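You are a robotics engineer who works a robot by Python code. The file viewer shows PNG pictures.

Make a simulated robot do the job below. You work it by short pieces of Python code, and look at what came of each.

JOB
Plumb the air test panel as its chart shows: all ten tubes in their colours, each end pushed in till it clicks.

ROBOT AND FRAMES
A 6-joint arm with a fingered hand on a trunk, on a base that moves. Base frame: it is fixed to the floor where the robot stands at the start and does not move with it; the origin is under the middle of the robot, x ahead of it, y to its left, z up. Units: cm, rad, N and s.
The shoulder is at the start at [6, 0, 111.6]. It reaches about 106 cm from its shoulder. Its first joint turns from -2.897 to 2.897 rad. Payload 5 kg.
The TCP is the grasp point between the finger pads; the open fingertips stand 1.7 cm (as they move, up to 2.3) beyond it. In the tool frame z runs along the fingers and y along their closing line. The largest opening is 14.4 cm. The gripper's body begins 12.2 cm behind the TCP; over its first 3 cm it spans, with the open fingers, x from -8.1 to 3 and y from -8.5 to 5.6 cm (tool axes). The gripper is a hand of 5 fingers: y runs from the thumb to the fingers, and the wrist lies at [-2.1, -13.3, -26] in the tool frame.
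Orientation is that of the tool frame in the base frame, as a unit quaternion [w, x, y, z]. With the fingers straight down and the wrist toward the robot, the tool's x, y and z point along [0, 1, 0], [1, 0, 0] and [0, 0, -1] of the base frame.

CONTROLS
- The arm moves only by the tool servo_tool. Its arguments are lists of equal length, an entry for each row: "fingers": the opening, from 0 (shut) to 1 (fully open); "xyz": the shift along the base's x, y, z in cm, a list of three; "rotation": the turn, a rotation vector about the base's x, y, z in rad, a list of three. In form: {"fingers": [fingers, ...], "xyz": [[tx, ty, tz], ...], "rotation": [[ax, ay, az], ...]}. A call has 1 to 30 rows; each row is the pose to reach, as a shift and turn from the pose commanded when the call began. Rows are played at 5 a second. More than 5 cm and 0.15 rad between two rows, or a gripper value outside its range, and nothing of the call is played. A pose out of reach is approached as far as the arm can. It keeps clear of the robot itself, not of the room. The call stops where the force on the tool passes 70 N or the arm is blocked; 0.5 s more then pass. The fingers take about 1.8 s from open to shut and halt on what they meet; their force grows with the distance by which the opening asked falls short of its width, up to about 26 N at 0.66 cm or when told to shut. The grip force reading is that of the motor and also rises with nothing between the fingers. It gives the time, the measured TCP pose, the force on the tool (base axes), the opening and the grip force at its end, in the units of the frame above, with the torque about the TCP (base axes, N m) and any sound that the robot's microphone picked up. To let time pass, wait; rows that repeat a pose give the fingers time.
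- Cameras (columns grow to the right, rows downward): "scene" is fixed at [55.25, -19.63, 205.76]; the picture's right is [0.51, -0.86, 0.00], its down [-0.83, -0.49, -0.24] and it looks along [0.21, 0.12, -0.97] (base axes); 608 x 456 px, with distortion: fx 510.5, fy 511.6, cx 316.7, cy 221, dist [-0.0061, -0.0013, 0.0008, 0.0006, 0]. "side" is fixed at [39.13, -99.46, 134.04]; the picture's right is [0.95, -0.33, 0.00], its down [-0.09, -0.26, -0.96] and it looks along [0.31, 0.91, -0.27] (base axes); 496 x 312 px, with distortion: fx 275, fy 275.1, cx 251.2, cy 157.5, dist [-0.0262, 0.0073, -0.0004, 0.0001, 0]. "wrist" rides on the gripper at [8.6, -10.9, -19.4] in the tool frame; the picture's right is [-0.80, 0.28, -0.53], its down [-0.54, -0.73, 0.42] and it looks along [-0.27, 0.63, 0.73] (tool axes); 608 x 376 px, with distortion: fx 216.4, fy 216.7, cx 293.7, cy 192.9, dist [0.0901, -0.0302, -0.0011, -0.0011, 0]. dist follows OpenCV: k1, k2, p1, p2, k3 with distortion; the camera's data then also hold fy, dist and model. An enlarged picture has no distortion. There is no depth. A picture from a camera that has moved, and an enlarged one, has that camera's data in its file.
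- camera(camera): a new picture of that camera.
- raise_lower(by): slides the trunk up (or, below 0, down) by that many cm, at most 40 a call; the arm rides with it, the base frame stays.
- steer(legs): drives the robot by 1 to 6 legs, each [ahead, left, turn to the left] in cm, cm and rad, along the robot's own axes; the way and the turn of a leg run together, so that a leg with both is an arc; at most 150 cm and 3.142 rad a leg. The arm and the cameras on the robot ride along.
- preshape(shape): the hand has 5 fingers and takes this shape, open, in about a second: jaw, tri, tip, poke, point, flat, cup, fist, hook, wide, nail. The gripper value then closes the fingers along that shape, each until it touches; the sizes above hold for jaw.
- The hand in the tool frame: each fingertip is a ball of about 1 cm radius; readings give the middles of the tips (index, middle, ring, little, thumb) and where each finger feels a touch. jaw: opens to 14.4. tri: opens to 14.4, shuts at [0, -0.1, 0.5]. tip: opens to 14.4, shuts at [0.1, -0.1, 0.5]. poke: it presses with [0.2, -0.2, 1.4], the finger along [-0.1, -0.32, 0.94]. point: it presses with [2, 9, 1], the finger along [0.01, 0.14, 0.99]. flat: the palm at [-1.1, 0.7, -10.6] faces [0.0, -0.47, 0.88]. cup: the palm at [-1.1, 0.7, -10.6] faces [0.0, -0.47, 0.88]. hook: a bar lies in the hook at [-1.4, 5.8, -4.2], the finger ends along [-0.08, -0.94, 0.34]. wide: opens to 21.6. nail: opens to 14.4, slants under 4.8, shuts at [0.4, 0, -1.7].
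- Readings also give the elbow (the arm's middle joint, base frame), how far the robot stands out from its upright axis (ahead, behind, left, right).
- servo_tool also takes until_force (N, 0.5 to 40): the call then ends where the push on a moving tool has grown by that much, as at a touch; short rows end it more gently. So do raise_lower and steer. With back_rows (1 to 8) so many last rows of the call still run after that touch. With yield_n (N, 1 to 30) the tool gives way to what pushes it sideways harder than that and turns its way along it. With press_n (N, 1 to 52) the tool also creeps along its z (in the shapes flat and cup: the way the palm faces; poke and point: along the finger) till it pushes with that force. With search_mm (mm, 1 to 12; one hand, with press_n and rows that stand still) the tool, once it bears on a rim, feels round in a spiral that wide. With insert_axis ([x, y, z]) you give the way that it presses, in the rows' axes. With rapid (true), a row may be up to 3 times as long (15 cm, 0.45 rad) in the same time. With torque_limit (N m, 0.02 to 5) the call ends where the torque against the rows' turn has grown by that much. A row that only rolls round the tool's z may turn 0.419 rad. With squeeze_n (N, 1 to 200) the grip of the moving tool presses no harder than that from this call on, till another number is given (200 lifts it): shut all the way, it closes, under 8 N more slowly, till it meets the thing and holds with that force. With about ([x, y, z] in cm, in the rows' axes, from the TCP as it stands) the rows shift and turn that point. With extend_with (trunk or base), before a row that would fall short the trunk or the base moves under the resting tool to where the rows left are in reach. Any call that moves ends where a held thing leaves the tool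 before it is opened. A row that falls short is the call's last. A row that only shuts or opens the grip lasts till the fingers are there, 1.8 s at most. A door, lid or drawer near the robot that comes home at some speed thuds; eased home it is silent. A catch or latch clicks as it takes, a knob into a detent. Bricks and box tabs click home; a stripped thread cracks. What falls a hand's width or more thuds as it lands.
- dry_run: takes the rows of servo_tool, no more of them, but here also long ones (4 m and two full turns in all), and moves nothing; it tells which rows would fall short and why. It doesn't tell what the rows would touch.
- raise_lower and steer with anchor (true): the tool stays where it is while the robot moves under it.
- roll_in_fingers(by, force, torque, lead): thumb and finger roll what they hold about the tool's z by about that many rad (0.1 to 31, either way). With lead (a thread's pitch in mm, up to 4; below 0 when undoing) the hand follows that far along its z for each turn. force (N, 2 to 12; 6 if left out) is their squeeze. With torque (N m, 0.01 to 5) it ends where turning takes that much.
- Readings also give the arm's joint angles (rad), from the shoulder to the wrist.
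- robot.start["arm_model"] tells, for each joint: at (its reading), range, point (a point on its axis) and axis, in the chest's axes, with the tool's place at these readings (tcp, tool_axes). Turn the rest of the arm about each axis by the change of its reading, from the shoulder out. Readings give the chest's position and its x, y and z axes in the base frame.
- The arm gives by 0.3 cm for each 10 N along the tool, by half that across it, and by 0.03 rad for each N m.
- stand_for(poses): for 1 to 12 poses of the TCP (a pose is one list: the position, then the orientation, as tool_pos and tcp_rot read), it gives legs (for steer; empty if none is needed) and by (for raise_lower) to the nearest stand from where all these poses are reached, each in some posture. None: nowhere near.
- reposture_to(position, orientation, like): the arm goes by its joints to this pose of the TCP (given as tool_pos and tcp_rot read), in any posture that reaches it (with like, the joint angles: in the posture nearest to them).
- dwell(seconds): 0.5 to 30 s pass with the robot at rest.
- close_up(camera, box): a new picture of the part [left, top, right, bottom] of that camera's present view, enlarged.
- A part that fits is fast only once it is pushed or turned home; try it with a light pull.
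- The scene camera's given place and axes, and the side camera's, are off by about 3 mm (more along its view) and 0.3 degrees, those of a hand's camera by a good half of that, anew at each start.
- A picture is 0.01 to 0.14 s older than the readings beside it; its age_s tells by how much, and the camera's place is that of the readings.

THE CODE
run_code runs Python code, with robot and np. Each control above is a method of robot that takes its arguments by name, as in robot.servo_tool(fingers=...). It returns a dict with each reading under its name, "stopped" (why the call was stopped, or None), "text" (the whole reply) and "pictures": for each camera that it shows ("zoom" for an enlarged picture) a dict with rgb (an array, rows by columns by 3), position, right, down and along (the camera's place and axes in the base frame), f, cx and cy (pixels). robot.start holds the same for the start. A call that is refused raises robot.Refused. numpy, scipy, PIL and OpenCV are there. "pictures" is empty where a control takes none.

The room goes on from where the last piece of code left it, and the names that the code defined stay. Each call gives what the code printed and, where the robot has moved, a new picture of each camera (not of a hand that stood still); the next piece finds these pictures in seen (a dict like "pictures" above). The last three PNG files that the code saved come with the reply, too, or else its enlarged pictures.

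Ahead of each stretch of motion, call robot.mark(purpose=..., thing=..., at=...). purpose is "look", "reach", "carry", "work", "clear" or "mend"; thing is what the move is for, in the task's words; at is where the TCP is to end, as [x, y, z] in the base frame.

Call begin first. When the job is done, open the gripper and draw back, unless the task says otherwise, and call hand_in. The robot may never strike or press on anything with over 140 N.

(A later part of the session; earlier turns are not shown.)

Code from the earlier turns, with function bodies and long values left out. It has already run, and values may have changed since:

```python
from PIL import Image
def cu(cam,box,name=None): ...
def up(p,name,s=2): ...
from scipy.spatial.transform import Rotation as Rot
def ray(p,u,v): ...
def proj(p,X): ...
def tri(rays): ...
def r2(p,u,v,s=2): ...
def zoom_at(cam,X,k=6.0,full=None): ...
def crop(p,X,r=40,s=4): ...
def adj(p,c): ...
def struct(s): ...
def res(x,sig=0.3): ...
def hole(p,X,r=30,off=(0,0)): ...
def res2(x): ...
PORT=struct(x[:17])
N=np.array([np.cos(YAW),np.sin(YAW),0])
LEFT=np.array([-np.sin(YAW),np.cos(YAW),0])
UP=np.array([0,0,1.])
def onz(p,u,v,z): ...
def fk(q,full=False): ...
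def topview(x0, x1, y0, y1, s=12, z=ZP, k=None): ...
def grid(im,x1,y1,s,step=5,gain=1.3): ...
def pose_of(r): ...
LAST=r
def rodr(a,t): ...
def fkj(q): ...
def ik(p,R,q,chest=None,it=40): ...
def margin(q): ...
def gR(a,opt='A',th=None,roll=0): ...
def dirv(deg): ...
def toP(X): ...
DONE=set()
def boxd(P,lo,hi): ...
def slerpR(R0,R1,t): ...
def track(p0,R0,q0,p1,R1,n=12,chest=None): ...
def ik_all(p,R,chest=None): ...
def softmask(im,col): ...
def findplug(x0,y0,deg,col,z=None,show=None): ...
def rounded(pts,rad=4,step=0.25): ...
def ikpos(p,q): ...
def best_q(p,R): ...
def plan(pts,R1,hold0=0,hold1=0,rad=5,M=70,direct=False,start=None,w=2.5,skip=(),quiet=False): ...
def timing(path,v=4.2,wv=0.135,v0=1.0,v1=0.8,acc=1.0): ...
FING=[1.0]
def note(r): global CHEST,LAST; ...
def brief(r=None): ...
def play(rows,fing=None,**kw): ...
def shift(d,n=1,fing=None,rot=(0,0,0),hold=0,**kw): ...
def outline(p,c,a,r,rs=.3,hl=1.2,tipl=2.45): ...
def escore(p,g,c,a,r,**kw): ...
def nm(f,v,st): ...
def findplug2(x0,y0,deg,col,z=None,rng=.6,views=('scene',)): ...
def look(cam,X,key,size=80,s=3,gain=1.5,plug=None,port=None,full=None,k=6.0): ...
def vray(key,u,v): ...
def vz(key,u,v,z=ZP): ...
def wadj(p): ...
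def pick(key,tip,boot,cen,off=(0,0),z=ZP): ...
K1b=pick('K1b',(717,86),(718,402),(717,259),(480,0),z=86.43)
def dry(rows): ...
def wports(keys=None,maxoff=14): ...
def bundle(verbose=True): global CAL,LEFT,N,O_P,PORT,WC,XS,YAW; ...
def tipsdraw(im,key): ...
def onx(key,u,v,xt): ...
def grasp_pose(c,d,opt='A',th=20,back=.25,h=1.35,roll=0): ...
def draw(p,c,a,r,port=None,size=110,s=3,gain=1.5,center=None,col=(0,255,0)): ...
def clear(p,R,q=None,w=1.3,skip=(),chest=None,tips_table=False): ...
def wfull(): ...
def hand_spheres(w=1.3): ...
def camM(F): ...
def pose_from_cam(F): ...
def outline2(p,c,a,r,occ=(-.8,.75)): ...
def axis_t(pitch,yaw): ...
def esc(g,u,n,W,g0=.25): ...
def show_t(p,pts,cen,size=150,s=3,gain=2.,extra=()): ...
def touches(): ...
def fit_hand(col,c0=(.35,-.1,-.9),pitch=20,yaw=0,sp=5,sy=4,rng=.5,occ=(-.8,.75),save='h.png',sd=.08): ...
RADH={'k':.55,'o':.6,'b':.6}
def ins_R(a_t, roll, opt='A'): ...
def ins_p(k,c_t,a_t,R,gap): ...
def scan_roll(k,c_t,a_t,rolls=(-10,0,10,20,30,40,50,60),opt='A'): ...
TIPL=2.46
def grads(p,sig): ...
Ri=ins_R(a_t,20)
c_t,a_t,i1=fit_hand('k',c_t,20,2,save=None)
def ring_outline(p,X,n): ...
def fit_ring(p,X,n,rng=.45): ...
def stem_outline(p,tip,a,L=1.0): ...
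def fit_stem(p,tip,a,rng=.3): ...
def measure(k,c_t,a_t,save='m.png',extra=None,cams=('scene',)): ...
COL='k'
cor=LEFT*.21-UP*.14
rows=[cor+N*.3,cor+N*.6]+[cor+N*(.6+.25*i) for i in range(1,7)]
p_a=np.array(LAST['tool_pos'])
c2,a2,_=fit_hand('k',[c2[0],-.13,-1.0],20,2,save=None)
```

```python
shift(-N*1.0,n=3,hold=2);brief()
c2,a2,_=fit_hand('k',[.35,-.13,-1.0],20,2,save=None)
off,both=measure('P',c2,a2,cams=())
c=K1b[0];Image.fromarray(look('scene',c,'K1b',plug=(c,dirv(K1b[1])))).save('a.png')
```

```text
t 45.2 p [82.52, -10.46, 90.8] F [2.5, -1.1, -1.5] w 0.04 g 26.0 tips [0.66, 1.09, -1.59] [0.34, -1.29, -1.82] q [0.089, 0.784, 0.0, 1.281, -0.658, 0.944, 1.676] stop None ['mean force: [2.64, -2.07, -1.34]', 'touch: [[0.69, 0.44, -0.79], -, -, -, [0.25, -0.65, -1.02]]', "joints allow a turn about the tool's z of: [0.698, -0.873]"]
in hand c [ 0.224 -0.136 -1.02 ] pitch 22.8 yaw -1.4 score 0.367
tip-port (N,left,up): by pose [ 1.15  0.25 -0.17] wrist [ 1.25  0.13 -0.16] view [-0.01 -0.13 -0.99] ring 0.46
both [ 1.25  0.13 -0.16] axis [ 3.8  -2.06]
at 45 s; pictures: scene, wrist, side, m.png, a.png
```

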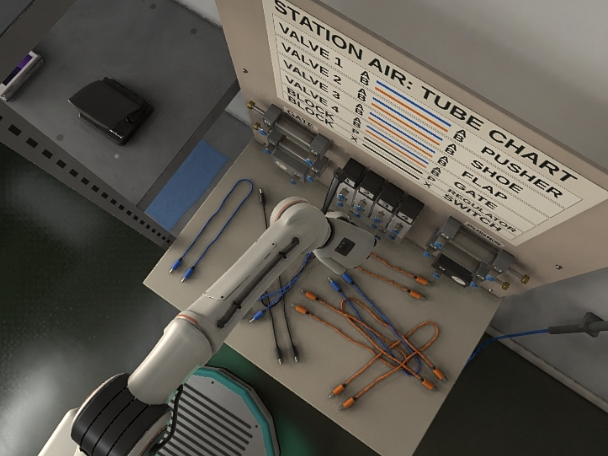

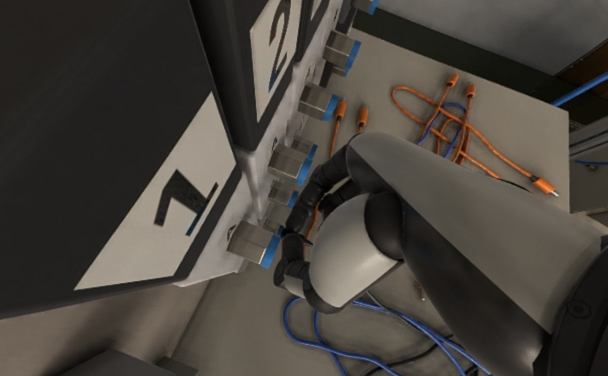

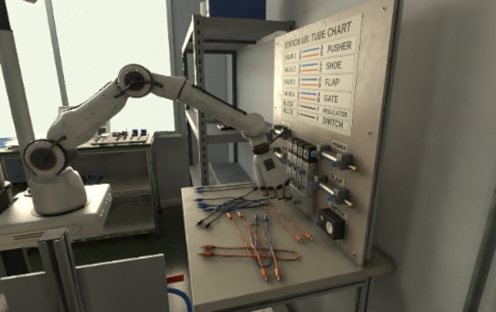

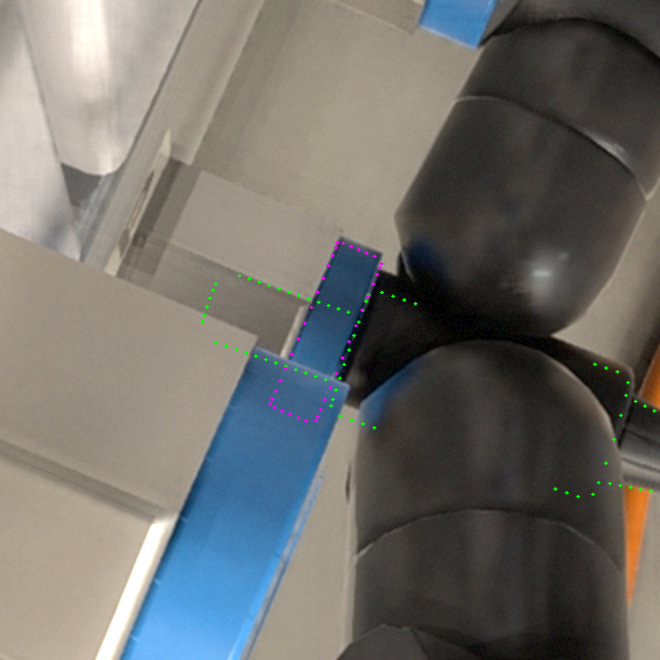

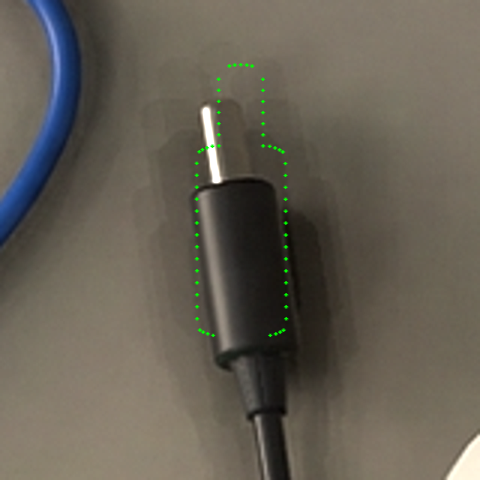

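```python
open('/workdir/lib6.py','w').write(r'''
CT0={'A':np.array([.55,-.15,-.78]),'B':np.array([.15,-.15,-.78])}
OPEN=.155
def grasp_pose(c,d,opt='A',th=20,roll=0,side=0,along=0):
    R=gR(dirv(d),opt,th,roll);lf=np.cross(UP,dirv(d))
    return np.array([c[0],c[1],c[2]])+lf*side+dirv(d)*along-R@CT0[opt],R
def plan_reach(c,d,opt='A',th=20,roll=0,side=0,along=0,via=None,release=True,up=8,hover=.55,away=5,direct=False,appr=None):
    pg,Rg=grasp_pose(c,d,opt,th,roll,side,along);p,R=pose_of(LAST);pts=[]
    if release:
        e=-R[:,2]*1.0-N*.55;e/=np.linalg.norm(e);pts+=[p+e*2.2,p+e*2.2-N*away+UP*1.5]
    if via is not None: pts+=[np.array(v,float) for v in via]
    ap=UP*up+(np.array(appr,float) if appr is not None else 0)
    pts+=[pg+ap,pg+UP*2.5,pg+UP*hover]
    path,info=plan(pts,Rg,hold0=3 if release else 0,hold1=4,rad=4,w=2.3,skip=(CUR,) if release else (),direct=direct)
    print('at grasp',clear(pg,Rg,path[-1][2],w=2.3))
    return dict(path=path,info=info,pg=pg,Rg=Rg,c=np.array(c),d=d,release=release,opt=opt,th=th)
def do_reach(G,thing,v=4.2):
    assert G['info']['ok'] and G['info']['margin']>0.02
    rows=timing(G['path'],v=v,v0=.8,v1=.5,acc=.8)
    if G['release']:
        robot.mark(purpose='clear',thing='tube end in '+NAME[CUR],at=rows[4][0].tolist())
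        shift([0,0,0],n=1,fing=OPEN);DONE.add(CUR)
    robot.mark(purpose='reach',thing=thing,at=G['pg'].tolist())
    play(rows,fing=OPEN);brief()
def touch_down(G,show=True):
    shift([0,0,-1.0],n=4,until_force=2.5);brief();print('plan z',G['pg'][2].round(2))
    if show: peek(G)
def peek(G,save='g.png'):
    F=wfull();p,R=pose_of(LAST);pz=toolcam(wzoom(CT0[G['opt']],k=4.5))
    im=show_t(pz,outline2(pz,CT0[G['opt']],axis_t(G['th'] if G['opt']=='A' else 180-G['th'],0),RADH[COL],occ=(0,0))[0],CT0[G['opt']],size=160,s=2)
    Image.fromarray(im).save(save)
def close():
    shift([0,0,0],n=3,fing=0,squeeze_n=6,press_n=2,insert_axis=[0,0,-1]);brief()
NAME={'P':'block P','X':'block X','RP':'regulator P','SX':'switch X','PA':'pusher A','PB':'pusher B','FA':'flap A','FB':'flap B','SA':'shoe A','SB':'shoe B','GA':'gate A','GB':'gate B'}
for i in '1234':
    for j in 'AB': NAME[i+j]='valve %s %s'%(i,j)
CNAME={'k':'black','o':'orange','b':'blue'}
def plan_carry(k,c_t,a_t,roll,opt='A',lift=None,via=None,gap=1.0,pre=4,hold0=2,direct=False,lat=(0,0)):
    Ri=ins_R(a_t,roll,opt);pi_=ins_p(k,c_t,a_t,Ri,gap);p,R=pose_of(LAST)
    pts=[p+(UP*5 if lift is None else np.array(lift,float))]+([np.array(v,float) for v in via] if via is not None else [])+[pi_-N*pre+LEFT*lat[0]+UP*lat[1],pi_]
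    path,info=plan(pts,Ri,hold0=hold0,hold1=2.5,rad=4,w=1.3,direct=direct)
    ps=ins_p(k,c_t,a_t,Ri,-1.7);print('seated',clear(ps,Ri,path[-1][2],w=1.3,skip=(k,)))
    return dict(path=path,info=info,k=k,Ri=Ri,ps=ps,roll=roll,opt=opt)
def do_carry(C,v=3.6):
    global CUR
    assert C['info']['ok'] and C['info']['margin']>0.02
    CUR=C['k'];robot.mark(purpose='carry',thing=CNAME[COL]+' tube end to '+NAME[CUR],at=C['ps'].tolist())
    play(timing(C['path'],v=v,v0=.6,v1=.5,acc=.6),fing=0,squeeze_n=200);brief()
def feed(C,off,a_t=None,depth=.65,f=4):
    # correct the side offset (and the axis) while closing in, then feed the stem in lightly
    robot.mark(purpose='work',thing=CNAME[COL]+' tube end into '+NAME[CUR],at=C['ps'].tolist())
    gap=-(off@N);cor=-(off-N*(off@N));p,R=pose_of(LAST);rv=np.zeros(3);ab=np.zeros(3)
    if a_t is not None:
        w=R@a_t;ax=np.cross(w,N);s=np.linalg.norm(ax)
        if s>np.radians(2.5): rv=ax/s*np.arcsin(s);ab=R@(C['c_t']+a_t*TIPL)
    m=max(2,int(np.ceil(max(np.linalg.norm(cor)/.3,np.linalg.norm(rv)/.06))));g1=max(gap-.4,0)
    rows=[(cor*t+N*g1*t*t,rv*t) for t in np.arange(1,m+1)/m]
    n=int(np.ceil((gap+depth-g1)/.25));rows+=[(cor+N*(g1+(gap+depth-g1)*t),rv) for t in np.arange(1,n+1)/n]
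    xyz=[(d_+ab-Rot.from_rotvec(r_).apply(ab)).tolist() for d_,r_ in rows]
    note(robot.servo_tool(fingers=[0]*len(rows),xyz=xyz,rotation=[r_.tolist() for _,r_ in rows],until_force=f));brief()
def push(depth,extra=.95,f=24):
    shift(N*(1.28-depth+extra),n=6,until_force=f);brief();return 'snap' in LAST['text'] or 'click' in LAST['text']
def pull(d=1.1):
    shift(-N*d,n=3,hold=1);brief()
''')
exec(open('/workdir/lib6.py').read())
CUR='P'
c,d=pick('K1b',(221,103),(266,413),(245,270),z=86.47)
G=plan_reach(c,d,'A',20,4,up=6,away=3,appr=(-2,-2,0))
assert G['info']['clear'][0]>.3
do_reach(G,'black tube end');touch_down(G)
```

```text
K1b [78.991 10.086 86.47 ] 40.3 len 4.44 tip-c 2.4
{'ok': True, 'L': np.float64(29.3), 'rot': 0.79, 'margin': np.float64(0.86), 'j6min': np.float64(0.5), 'j4min': np.float64(1.28), 'clear': (0.57, 'RP', 7), 'at': 0.97, 'q': array([-0.2 ,  0.7 ,  1.64, -1.13,  0.5 ,  1.93])}
at grasp (0.84, 'RP', 7)
t 49.7 p [78.77, 9.94, 86.07] F [0.1, 0.3, 0.6] w 2.26 g 0.0 tips [0.37, 2.15, -1.48] [0.32, -2.32, -1.81] q [-0.202, 0.695, 0.0, 1.637, -1.114, 0.499, 1.911] stop None ["joints allow a turn about the tool's z of: [1.571, -0.349]"]
t 51.2 p [78.91, 10.08, 85.56] F [1.0, -0.3, -0.2] w 2.31 g 0.0 tips [0.29, 2.25, -1.62] [0.32, -2.32, -1.81] q [-0.204, 0.705, 0.0, 1.632, -1.129, 0.496, 1.93] stop stopped in row 4: the force on the tool changed by as much as was asked; the commanded pose now lies on the row's line, as far along as the tool got ['touch: [[-0.41, 2.55, -0.82], -, -, -, -]', "joints allow a turn about the tool's z of: [1.571, -0.175]", "stopped in row 4: the force on the tool changed by as much as was asked; the commanded pose now lies on the row's line, as far along as the tool got"]
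plan z 85.54
at 51 s; pictures: scene, wrist, side, g.png
```

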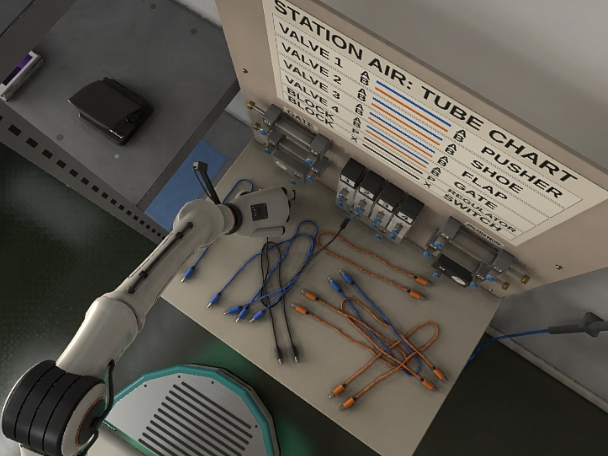

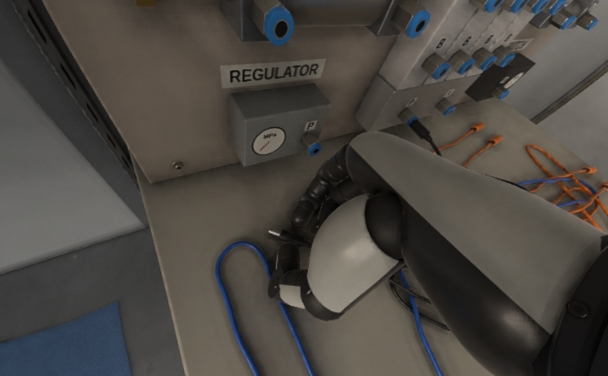

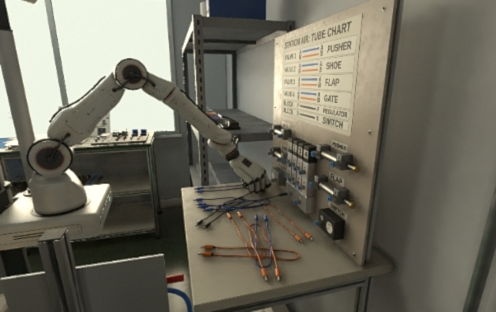

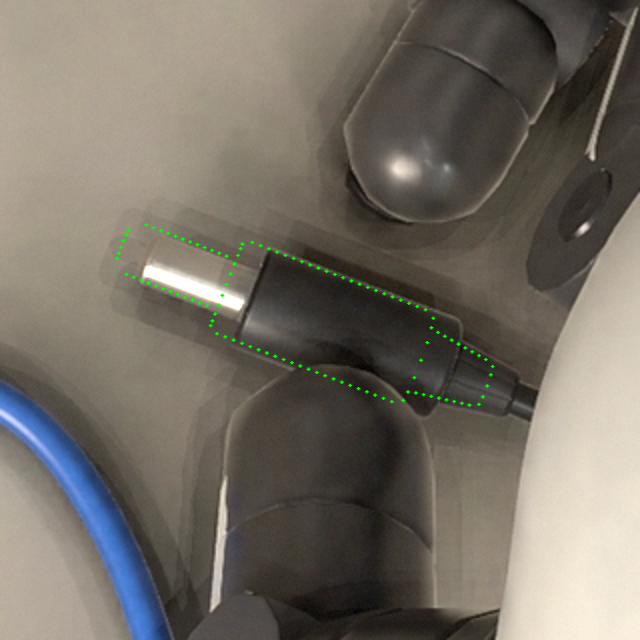

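```python
note(robot.servo_tool(fingers=[OPEN,0,0,0],xyz=[(-dirv(d)*.3).tolist()]*4,rotation=[[0,0,0]]*4,squeeze_n=6,press_n=2,insert_axis=[0,0,-1]));FING[0]=0;brief()
c_t,a_t,_=fit_hand('k',(.5,-.13,-.9),20,0)
scan_roll('RP',c_t,a_t)
```

```text
t 53.7 p [78.53, 9.83, 85.43] F [-1.0, -1.5, 1.3] w 0.49 g 5.0 tips [0.45, 1.1, -1.55] [0.29, -1.53, -1.86] q [-0.201, 0.702, 0.0, 1.644, -1.14, 0.489, 1.946] stop None ['mean force: [-0.69, -0.01, 3.14]', 'touch: [[0.22, 0.53, -1.39], -, -, -, [0.2, -0.68, -1.5]]', "joints allow a turn about the tool's z of: [1.571, -0.175]"]
in hand c [ 0.607 -0.057 -0.824] pitch 23.6 yaw -2.0 score 0.422
RP -10 (-4.57, 'shelf', 30) (array([-0.3,  1. ,  1.1, -1.4,  1.5,  2.1]), np.float64(0.94))
RP 0 (-0.07, 'shelf', 30) (array([-0.3,  0.9,  1.1, -1.2,  1.3,  2.1]), np.float64(0.91))
RP 10 (0.25, 'GB', 31) (array([-0.2,  0.9,  1.2, -1. ,  1.2,  2.1]), np.float64(0.92))
RP 20 (0.81, 'cyl1112', 31) (array([-0.2,  0.8,  1.3, -0.8,  1.1,  2. ]), np.float64(0.98))
RP 30 (0.88, 'cyl1112', 31) (array([-0.1,  0.8,  1.3, -0.5,  0.9,  1.9]), np.float64(1.1))
RP 40 (0.47, 'GA', 31) (array([-0. ,  0.8,  1.3, -0.3,  0.9,  1.7]), np.float64(1.24))
RP 50 (1.31, 'valves', 31) (array([0. , 0.8, 1.3, 0. , 0.9, 1.5]), np.float64(1.23))
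RP 60 (0.55, 'valves', 31) (array([0.1, 0.8, 1.3, 0.3, 0.9, 1.3]), np.float64(1.23))
at 54 s; pictures: scene, wrist, side, h.png
```

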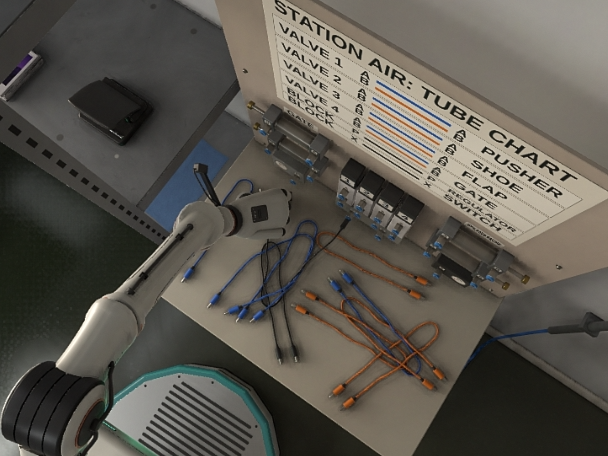

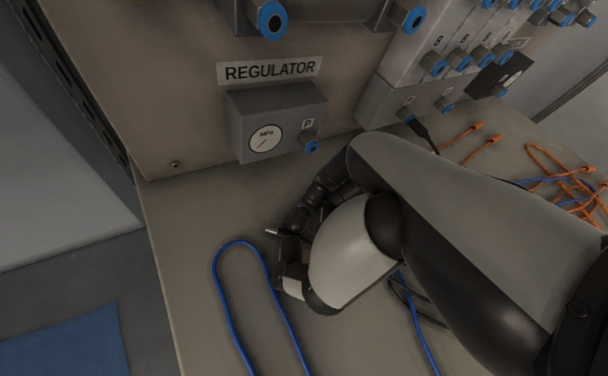

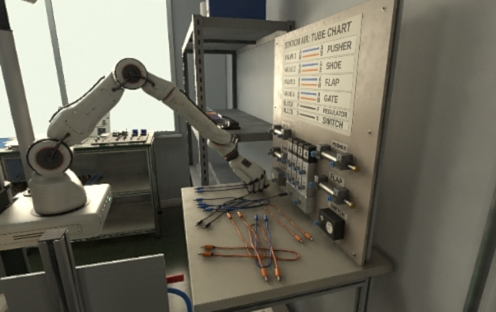

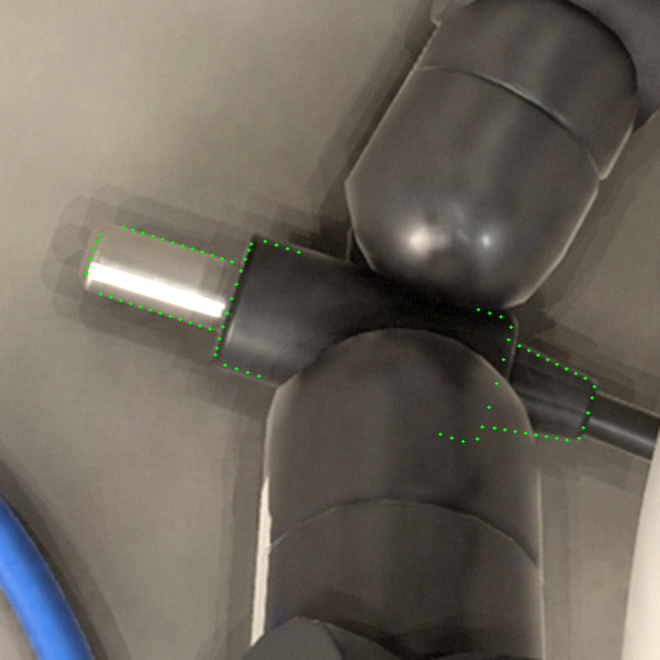

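```python
a_t=axis_t(20,1.5);c_t=np.array([.6,-.13,-.95])
C=plan_carry('RP',c_t,a_t,25,lift=(-1.2,-1,3.5),pre=3.5,hold0=1.5)
assert C['info']['clear'][0]>.3
do_carry(C,v=2.5)
def inhand(pitch=20,yaw=1.5,c0=(.55,-.13,-.97)):
    c_t,a_t,im=fit_hand(COL,c0,pitch,yaw,sp=2.5,sy=2.5,save=None,sd=.05);return c_t,a_t
c_t,a_t=inhand();C['c_t']=c_t
off,both=measure('RP',c_t,a_t)
```

```text
{'ok': True, 'L': np.float64(10.4), 'rot': 0.81, 'margin': np.float64(0.89), 'j6min': np.float64(0.49), 'j4min': np.float64(1.37), 'clear': (1.33, 'RP', 7), 'at': 0.01, 'q': array([-0.12,  0.74,  1.37, -0.63,  0.96,  1.88])}
seated (-0.21, 'cyl1112', 31)
t 56.4 p [81.0, 5.07, 90.72] F [-0.2, -0.7, -0.1] w 0.18 g 11.7 tips [0.58, 1.08, -1.47] [0.39, -1.26, -1.81] q [-0.117, 0.737, 0.0, 1.358, -0.63, 0.962, 1.873] stop None ['touch: [[0.36, 0.41, -0.87], -, -, -, [0.45, -0.79, -1.05]]', "joints allow a turn about the tool's z of: [1.222, -0.698]"]
in hand c [ 0.78  -0.139 -0.897] pitch 19.4 yaw -0.9 score 0.516
tip-port (N,left,up): by pose [-0.68  0.   -0.06] wrist [-0.55 -0.11 -0.04] view [ 0.1  -0.04 -0.99] ring 0.6
scene ring 0.58 stem 0.64 resid [0.01 0.   0.  ]
both [-0.55 -0.11 -0.03] axis [2.1  1.33]
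at 57 s; pictures: scene, wrist, side, m.png
```

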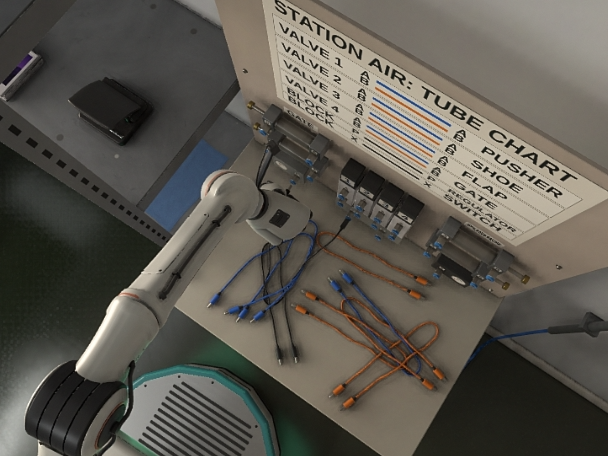

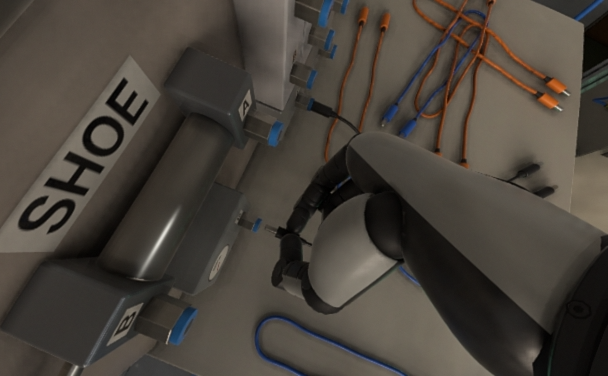

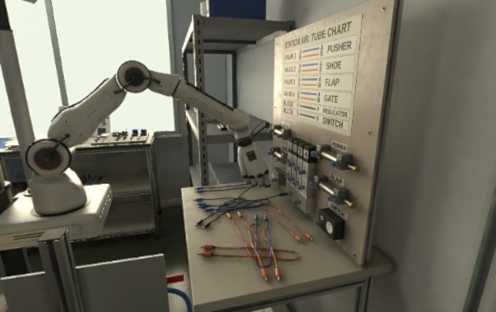

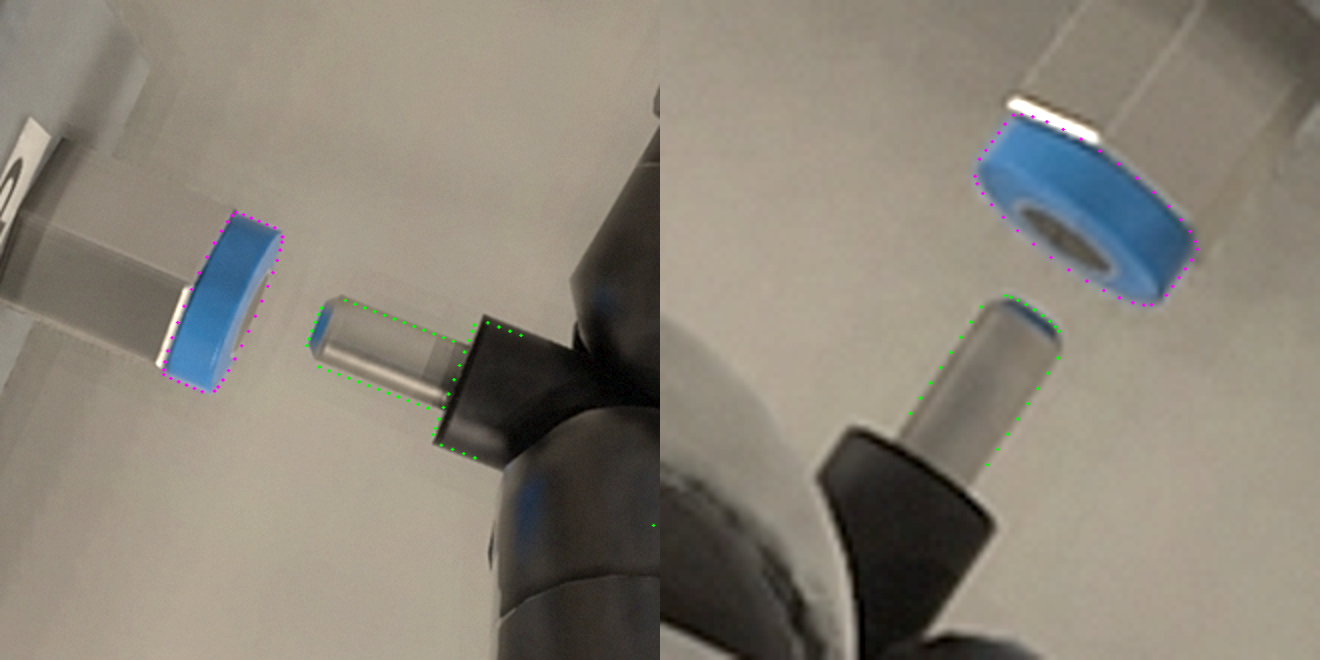

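```python
def depth_now(c_t,a_t,save='m.png'):
    c2,a2,_=fit_hand(COL,c_t,np.degrees(np.arctan2(a_t[2],a_t[0])),np.degrees(np.arcsin(a_t[1])),sp=2.5,sy=2.5,save=None,sd=.05)
    off,_=measure(CUR,c2,a2,cams=(),save=save);return off@N,c2,a2,off
def insert(C,off,c_t,a_t,fixaxis=True):
    C['c_t']=c_t;feed(C,off,a_t if fixaxis else None)
    dp,c2,a2,o2=depth_now(c_t,a_t)
    if dp<.25: print('NOT ENTERED');return False
    ok=push(dp)
    if not ok: print('NO SNAP');depth_now(c2-a2*.3,a2);return False
    pull();depth_now(c2-a2*.1,a2);return True
insert(C,both,c_t,a_t)
```

```text
t 59.1 p [82.05, 5.04, 90.94] F [0.0, 0.0, -0.3] w 0.15 g 22.2 tips [0.47, 1.12, -1.59] [0.34, -1.26, -1.78] q [-0.115, 0.766, 0.0, 1.307, -0.628, 0.984, 1.855] stop stopped in row 7: the force on the tool changed by as much as was asked; the commanded pose now lies on the row's line, as far along as the tool got ['touch: [[0.5, 0.4, -0.82], -, -, -, [0.31, -0.61, -1.01]]', "joints allow a turn about the tool's z of: [1.047, -0.698]", "stopped in row 7: the force on the tool changed by as much as was asked; the commanded pose now lies on the row's line, as far along as the tool got"]
in hand c [ 0.65  -0.135 -0.963] pitch 19.2 yaw -0.8 score 0.463
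tip-port (N,left,up): by pose [0.22 0.   0.18] wrist [0.34 0.01 0.19] view [ 0.06 -0.05 -1.  ] ring 0.63
both [0.34 0.01 0.19] axis [1.79 1.52]
t 60.9 p [83.2, 5.07, 91.05] F [-15.5, -0.5, 3.1] w 0.15 g 26.1 tips [0.47, 1.12, -1.59] [0.08, -1.33, -1.79] q [-0.112, 0.81, 0.0, 1.234, -0.63, 1.021, 1.827] stop None ['touch: [[0.17, 0.41, -0.73], -, -, -, [-0.14, -0.68, -0.93]]', "joints allow a turn about the tool's z of: [0.698, -0.698]"]
NO SNAP
in hand c [-0.069 -0.196 -1.185] pitch 18.4 yaw 0.4 score 0.431
tip-port (N,left,up): by pose [0.62 0.09 0.29] wrist [0.83 0.   0.3 ] view [ 0.   -0.05 -1.  ] ring 0.73
both [0.83 0.   0.3 ] axis [0.26 1.8 ]
at 61 s; pictures: scene, wrist, side, m.png
```

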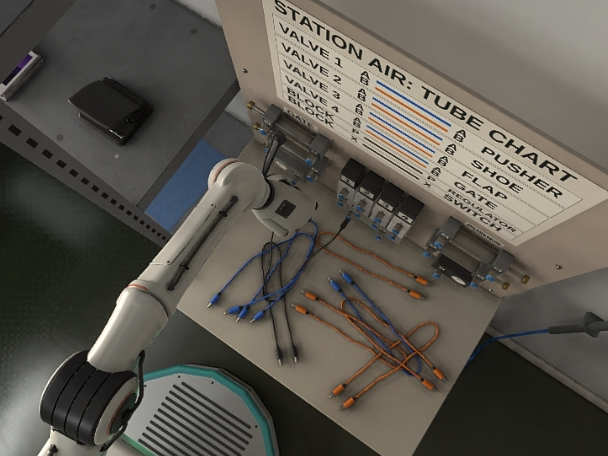

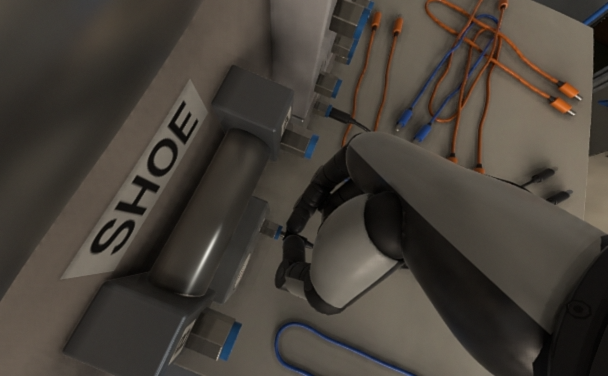

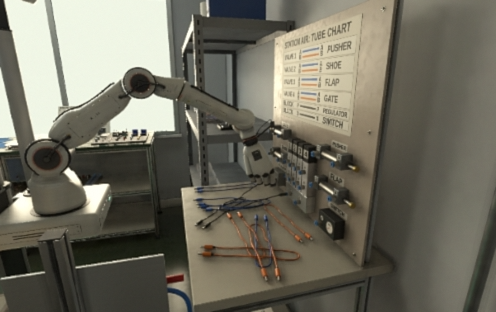

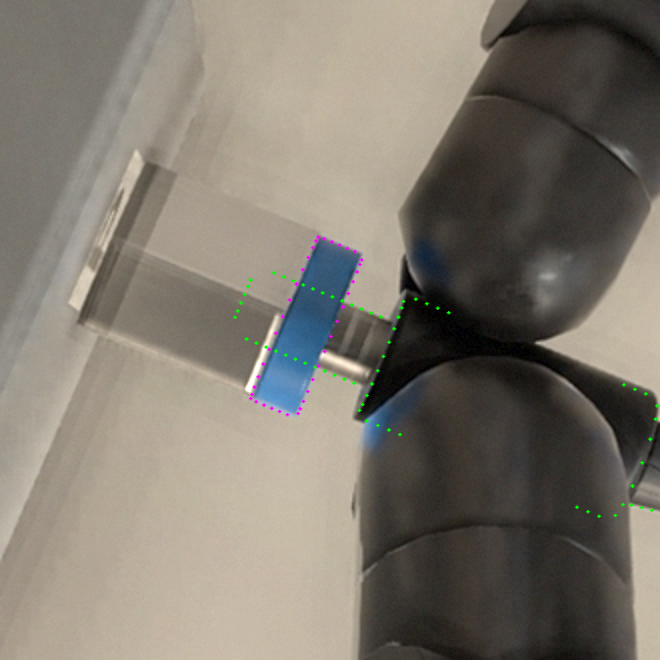

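```python
robot.mark(purpose='work',thing='black tube end into regulator P',at=C['ps'].tolist())
p_a=np.array(LAST['tool_pos'])
note(robot.servo_tool(fingers=[0,.1,.1,.1],xyz=[(-N*.55).tolist(),(-N*.65).tolist(),(-N*1.9-UP*.05).tolist(),(-N*3.05-UP*.1).tolist()],rotation=[[0,0,0]]*4));FING[0]=.1;brief()
print('moved',(np.array(LAST['tool_pos'])-p_a))
def wview(save='m.png',k=4.5,cen=(1.2,-.1,-.6)):
    pz=toolcam(wzoom(np.array(cen),k=k));im=show_t(pz,[],np.array(cen),size=170,s=2);Image.fromarray(im).save(save)
wview('a.png')
```

```text
t 62.2 p [80.69, 5.2, 90.81] F [-0.6, -0.4, -0.4] w 1.46 g 0.0 tips [0.46, 1.84, -1.58] [0.22, -1.85, -1.81] q [-0.12, 0.73, 0.0, 1.374, -0.632, 0.951, 1.885] stop None ["joints allow a turn about the tool's z of: [1.222, -0.698]"]
moved [-2.51  0.13 -0.24]
at 62 s; pictures: scene, wrist, side, a.png
```

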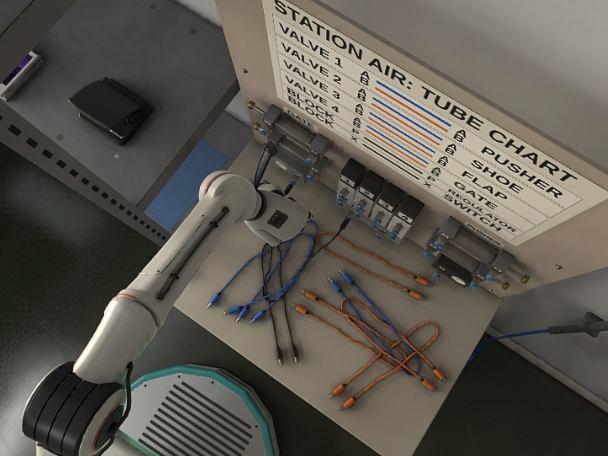

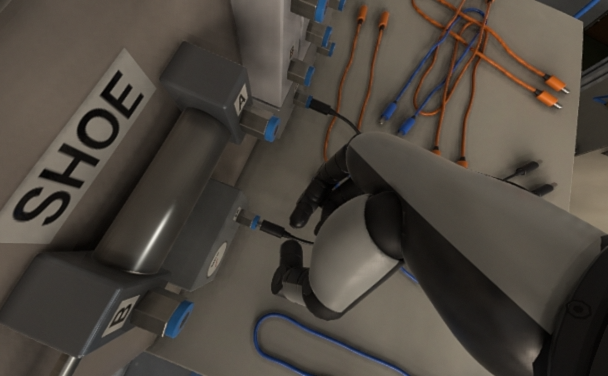

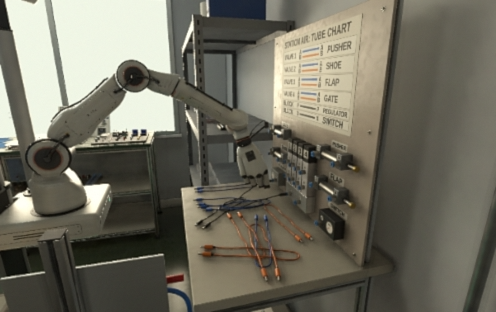

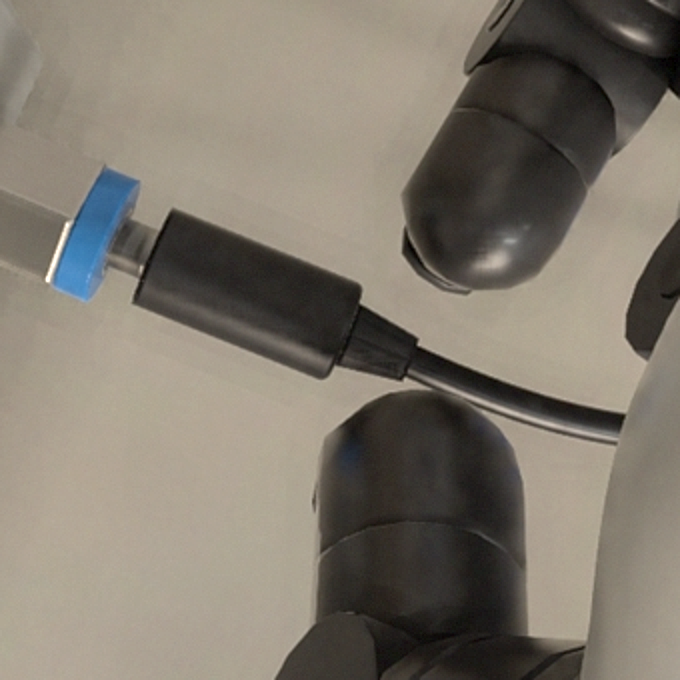

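```python
shift([0,0,0],n=1,fing=0,squeeze_n=200);brief();wview('a.png')
shift(N*1.5,n=6,until_force=24);brief();wview('b.png')
```

```text
t 63.5 p [80.69, 5.17, 90.79] F [-0.7, -0.6, -0.8] w 0.0 g 8.1 tips [0.51, 0.85, -1.44] [0.28, -1.11, -1.75] q [-0.12, 0.731, 0.0, 1.37, -0.632, 0.956, 1.881] stop None ['mean force: [-0.11, -0.09, -0.04]', 'touch: [[0.91, 0.27, -0.67], -, -, -, [0.63, -0.45, -0.69]]', "joints allow a turn about the tool's z of: [1.222, -0.698]"]
t 65.0 p [80.63, 5.06, 90.71] F [-5.2, 0.3, 0.8] w 0.0 g 20.6 tips [0.67, 0.8, -1.5] [0.12, -1.13, -1.73] q [-0.119, 0.735, 0.0, 1.37, -0.632, 0.955, 1.885] stop stopped in row 5: the force on the tool changed by as much as was asked; the commanded pose now lies on the row's line, as far along as the tool got ['touch: [[0.87, 0.09, -0.64], -, -, -, [0.81, -0.46, -0.79]]', "joints allow a turn about the tool's z of: [1.222, -0.698]", "stopped in row 5: the force on the tool changed by as much as was asked; the commanded pose now lies on the row's line, as far along as the tool got"]
at 65 s; pictures: scene, wrist, side, a.png, b.png
```

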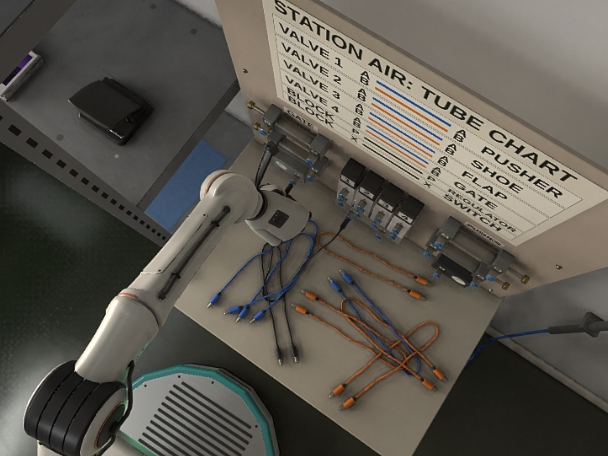

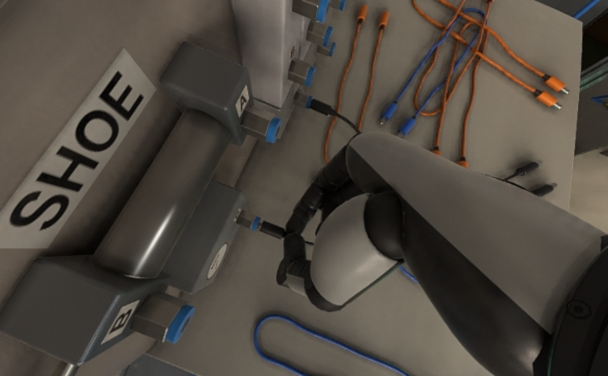

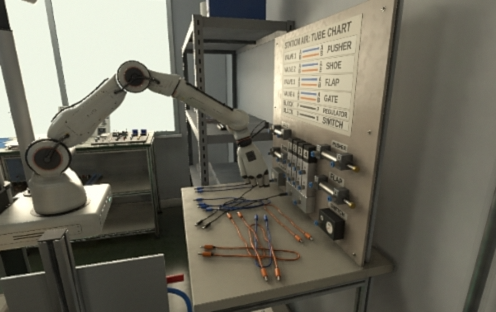

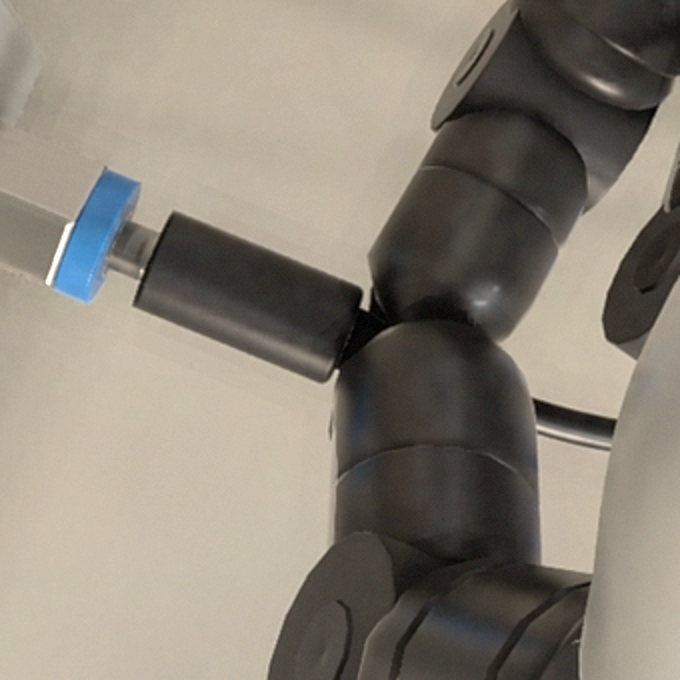

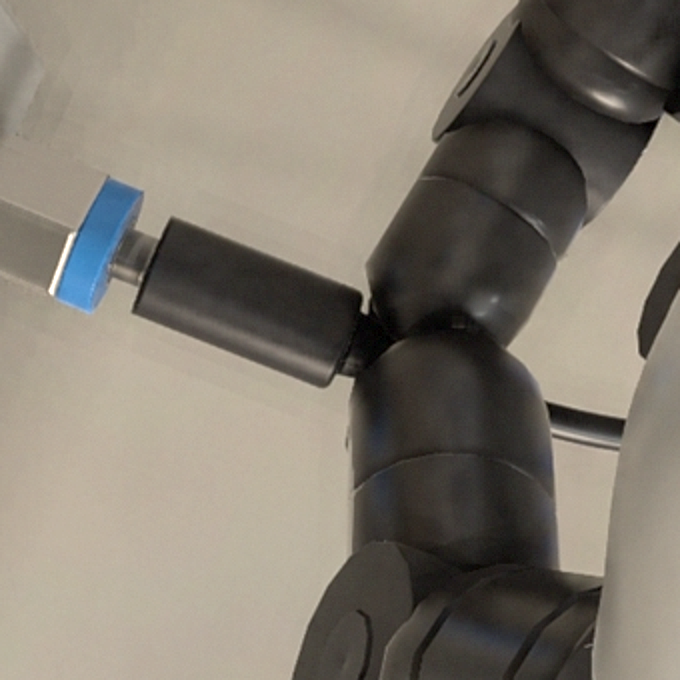

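```python
X=PORT['RP'];pl=(X-N*(2.46-.83),N)
ims=[look('side',X-N*1.5,'s',size=55,s=6,gain=2.2),look('side',X-N*1.5,'s',size=55,s=6,plug=pl,port=X,gain=2.2)]
X2=PORT['P'];pl2=(X2-N*(2.46-1.28),N)
ims2=[look('scene',X-N*1.5,'c',size=110,s=3,plug=pl,port=X),look('side',X2-N*1.5,'s',size=55,s=6,plug=pl2,port=X2,gain=2.2)]
Image.fromarray(np.vstack([np.hstack(ims),np.hstack(ims2)])).save('a.png')
print(LAST['text'])
```

```text
time_s: 65.0
tool_pos: [80.63, 5.06, 90.71]
tcp_rot: [-0.209, 0.96, -0.053, 0.178]
ft_force: [-5.2, 0.3, 0.8]
wrist_torque: [-0.02, 0.19, 0.0]
width: 0.0
grip_force: 20.6
shape: nail
fingertips: [[0.67, 0.8, -1.5], [-1.22, -0.34, -7.97], [-3.48, -0.66, -8.87], [-5.26, -0.89, -9.72], [0.12, -1.13, -1.73]]
touch: [[0.87, 0.09, -0.64], -, -, -, [0.81, -0.46, -0.79]]
joint angles: [-0.119, 0.735, 0.0, 1.37, -0.632, 0.955, 1.885]
elbow: [32.59, 2.82, 135.21]
joints allow a turn about the tool's z of: [1.222, -0.698]
trunk travel left (down, up): [-52.5, 6.5]
robot x, y, heading: [-0.05, -0.07, 0.002]
stands out: [83.2, 31.9, 31.9, 31.9]
chest position: [0.18, 0.11, 111.64]
chest axes: [[1.0, -0.0002, -0.0008], [0.0002, 1.0, -0.0005], [0.0008, 0.0005, 1.0]]
stopped in row 5: the force on the tool changed by as much as was asked; the commanded pose now lies on the row's line, as far along as the tool got
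at 65 s; pictures: a.png
```

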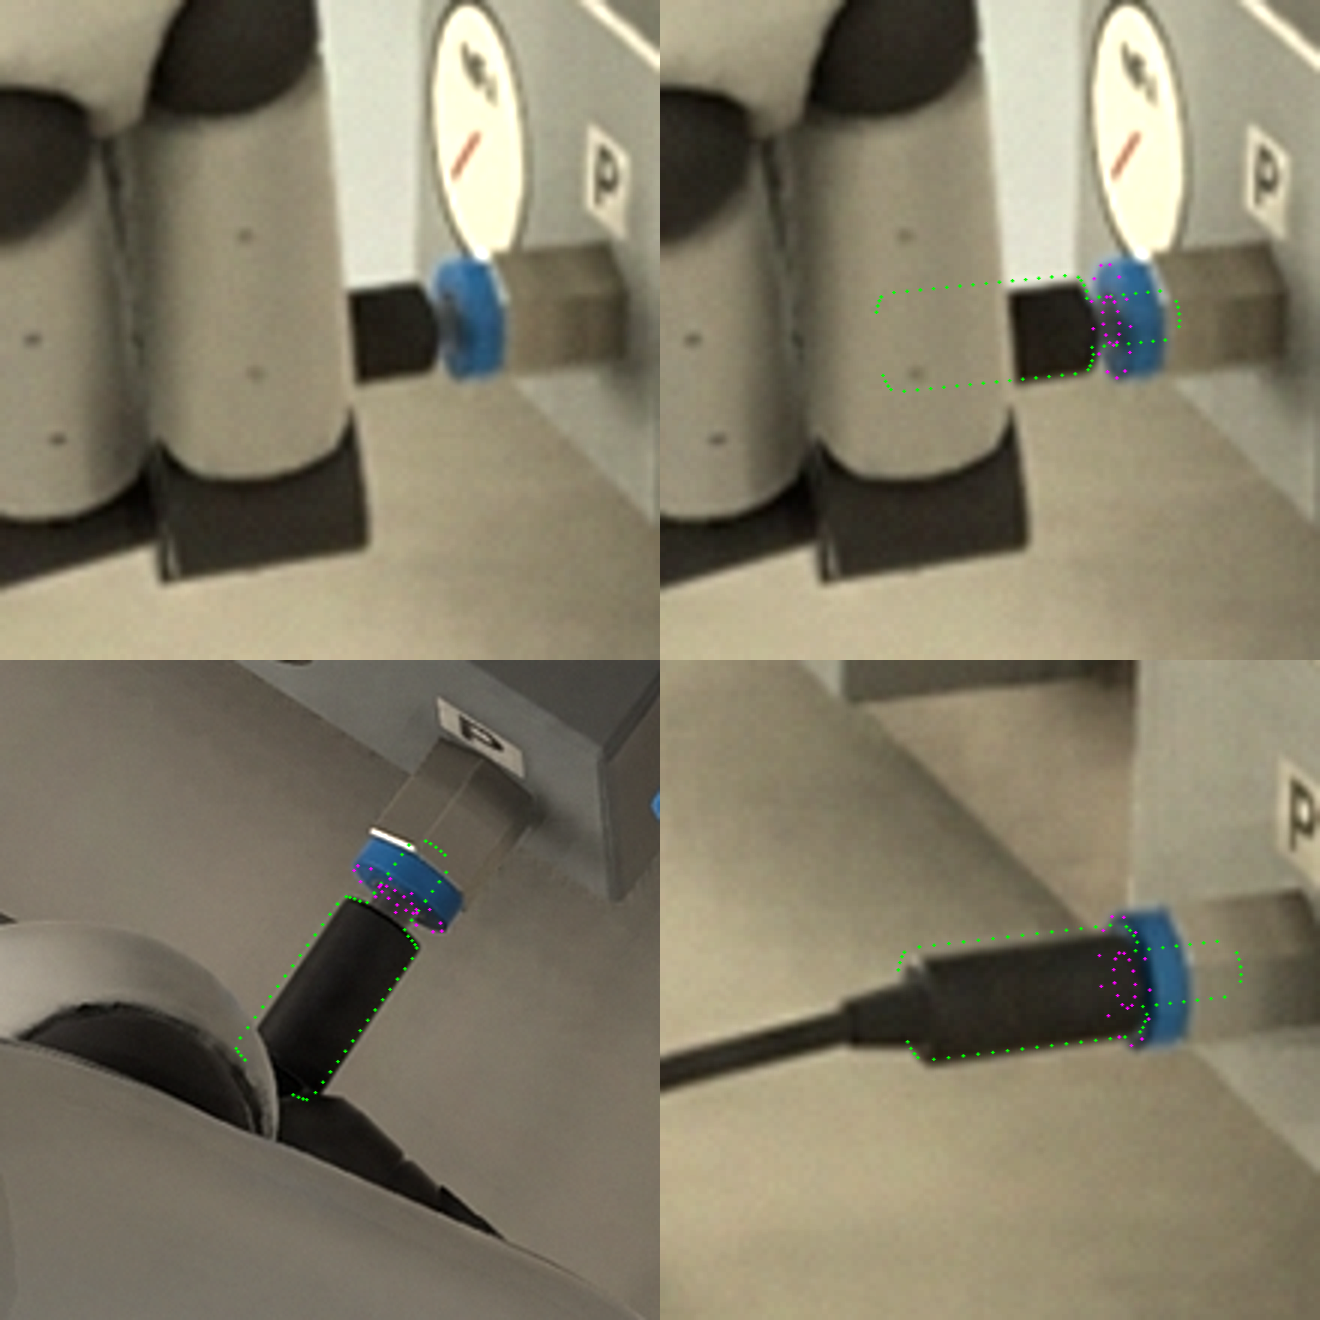

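```python
def f3(w): w=np.array(w,float);return np.array([w@N,w@LEFT,w[2]]).round(2)
def Fm(): return np.array(LAST.get('mean force') or LAST['ft_force'],float)
def steps(nmax=6,step=.2,fmax=26,k=.022,first=None):
    for i in range(nmax):
        F=Fm();lat=F-N*(F@N)
        if -F@N>fmax: break
        shift(N*(first if(i==0 and first) else step)+lat*k,n=1,hold=2)
        print(i,'F',f3(Fm()),'p',f3(np.array(LAST['tool_pos'])-PORT[CUR]),'g',LAST['grip_force'],LAST.get('touch'),[l for l in LAST['text'].split('\n') if 'heard' in l])
        if 'heard' in LAST['text']: return True
    return False
steps(6,.2);wview('a.png')
```

```text
0 F [-11.45  -0.54  -0.29] p [-3.83  0.12 -1.24] g 25.8 [[0.82, 0.16, -0.65], None, None, None, [0.76, -0.44, -0.69]] []
1 F [-14.18  -0.78  -0.17] p [-3.78  0.13 -1.25] g 25.9 [[0.85, 0.2, -0.69], None, None, None, [0.71, -0.37, -0.75]] []
2 F [-12.34  -0.41   0.06] p [-3.42  0.45 -1.31] g 25.9 [[0.77, 0.23, -0.72], None, None, None, [0.66, -0.4, -0.73]] ['heard: snap']
at 67 s; pictures: scene, wrist, side, a.png
```

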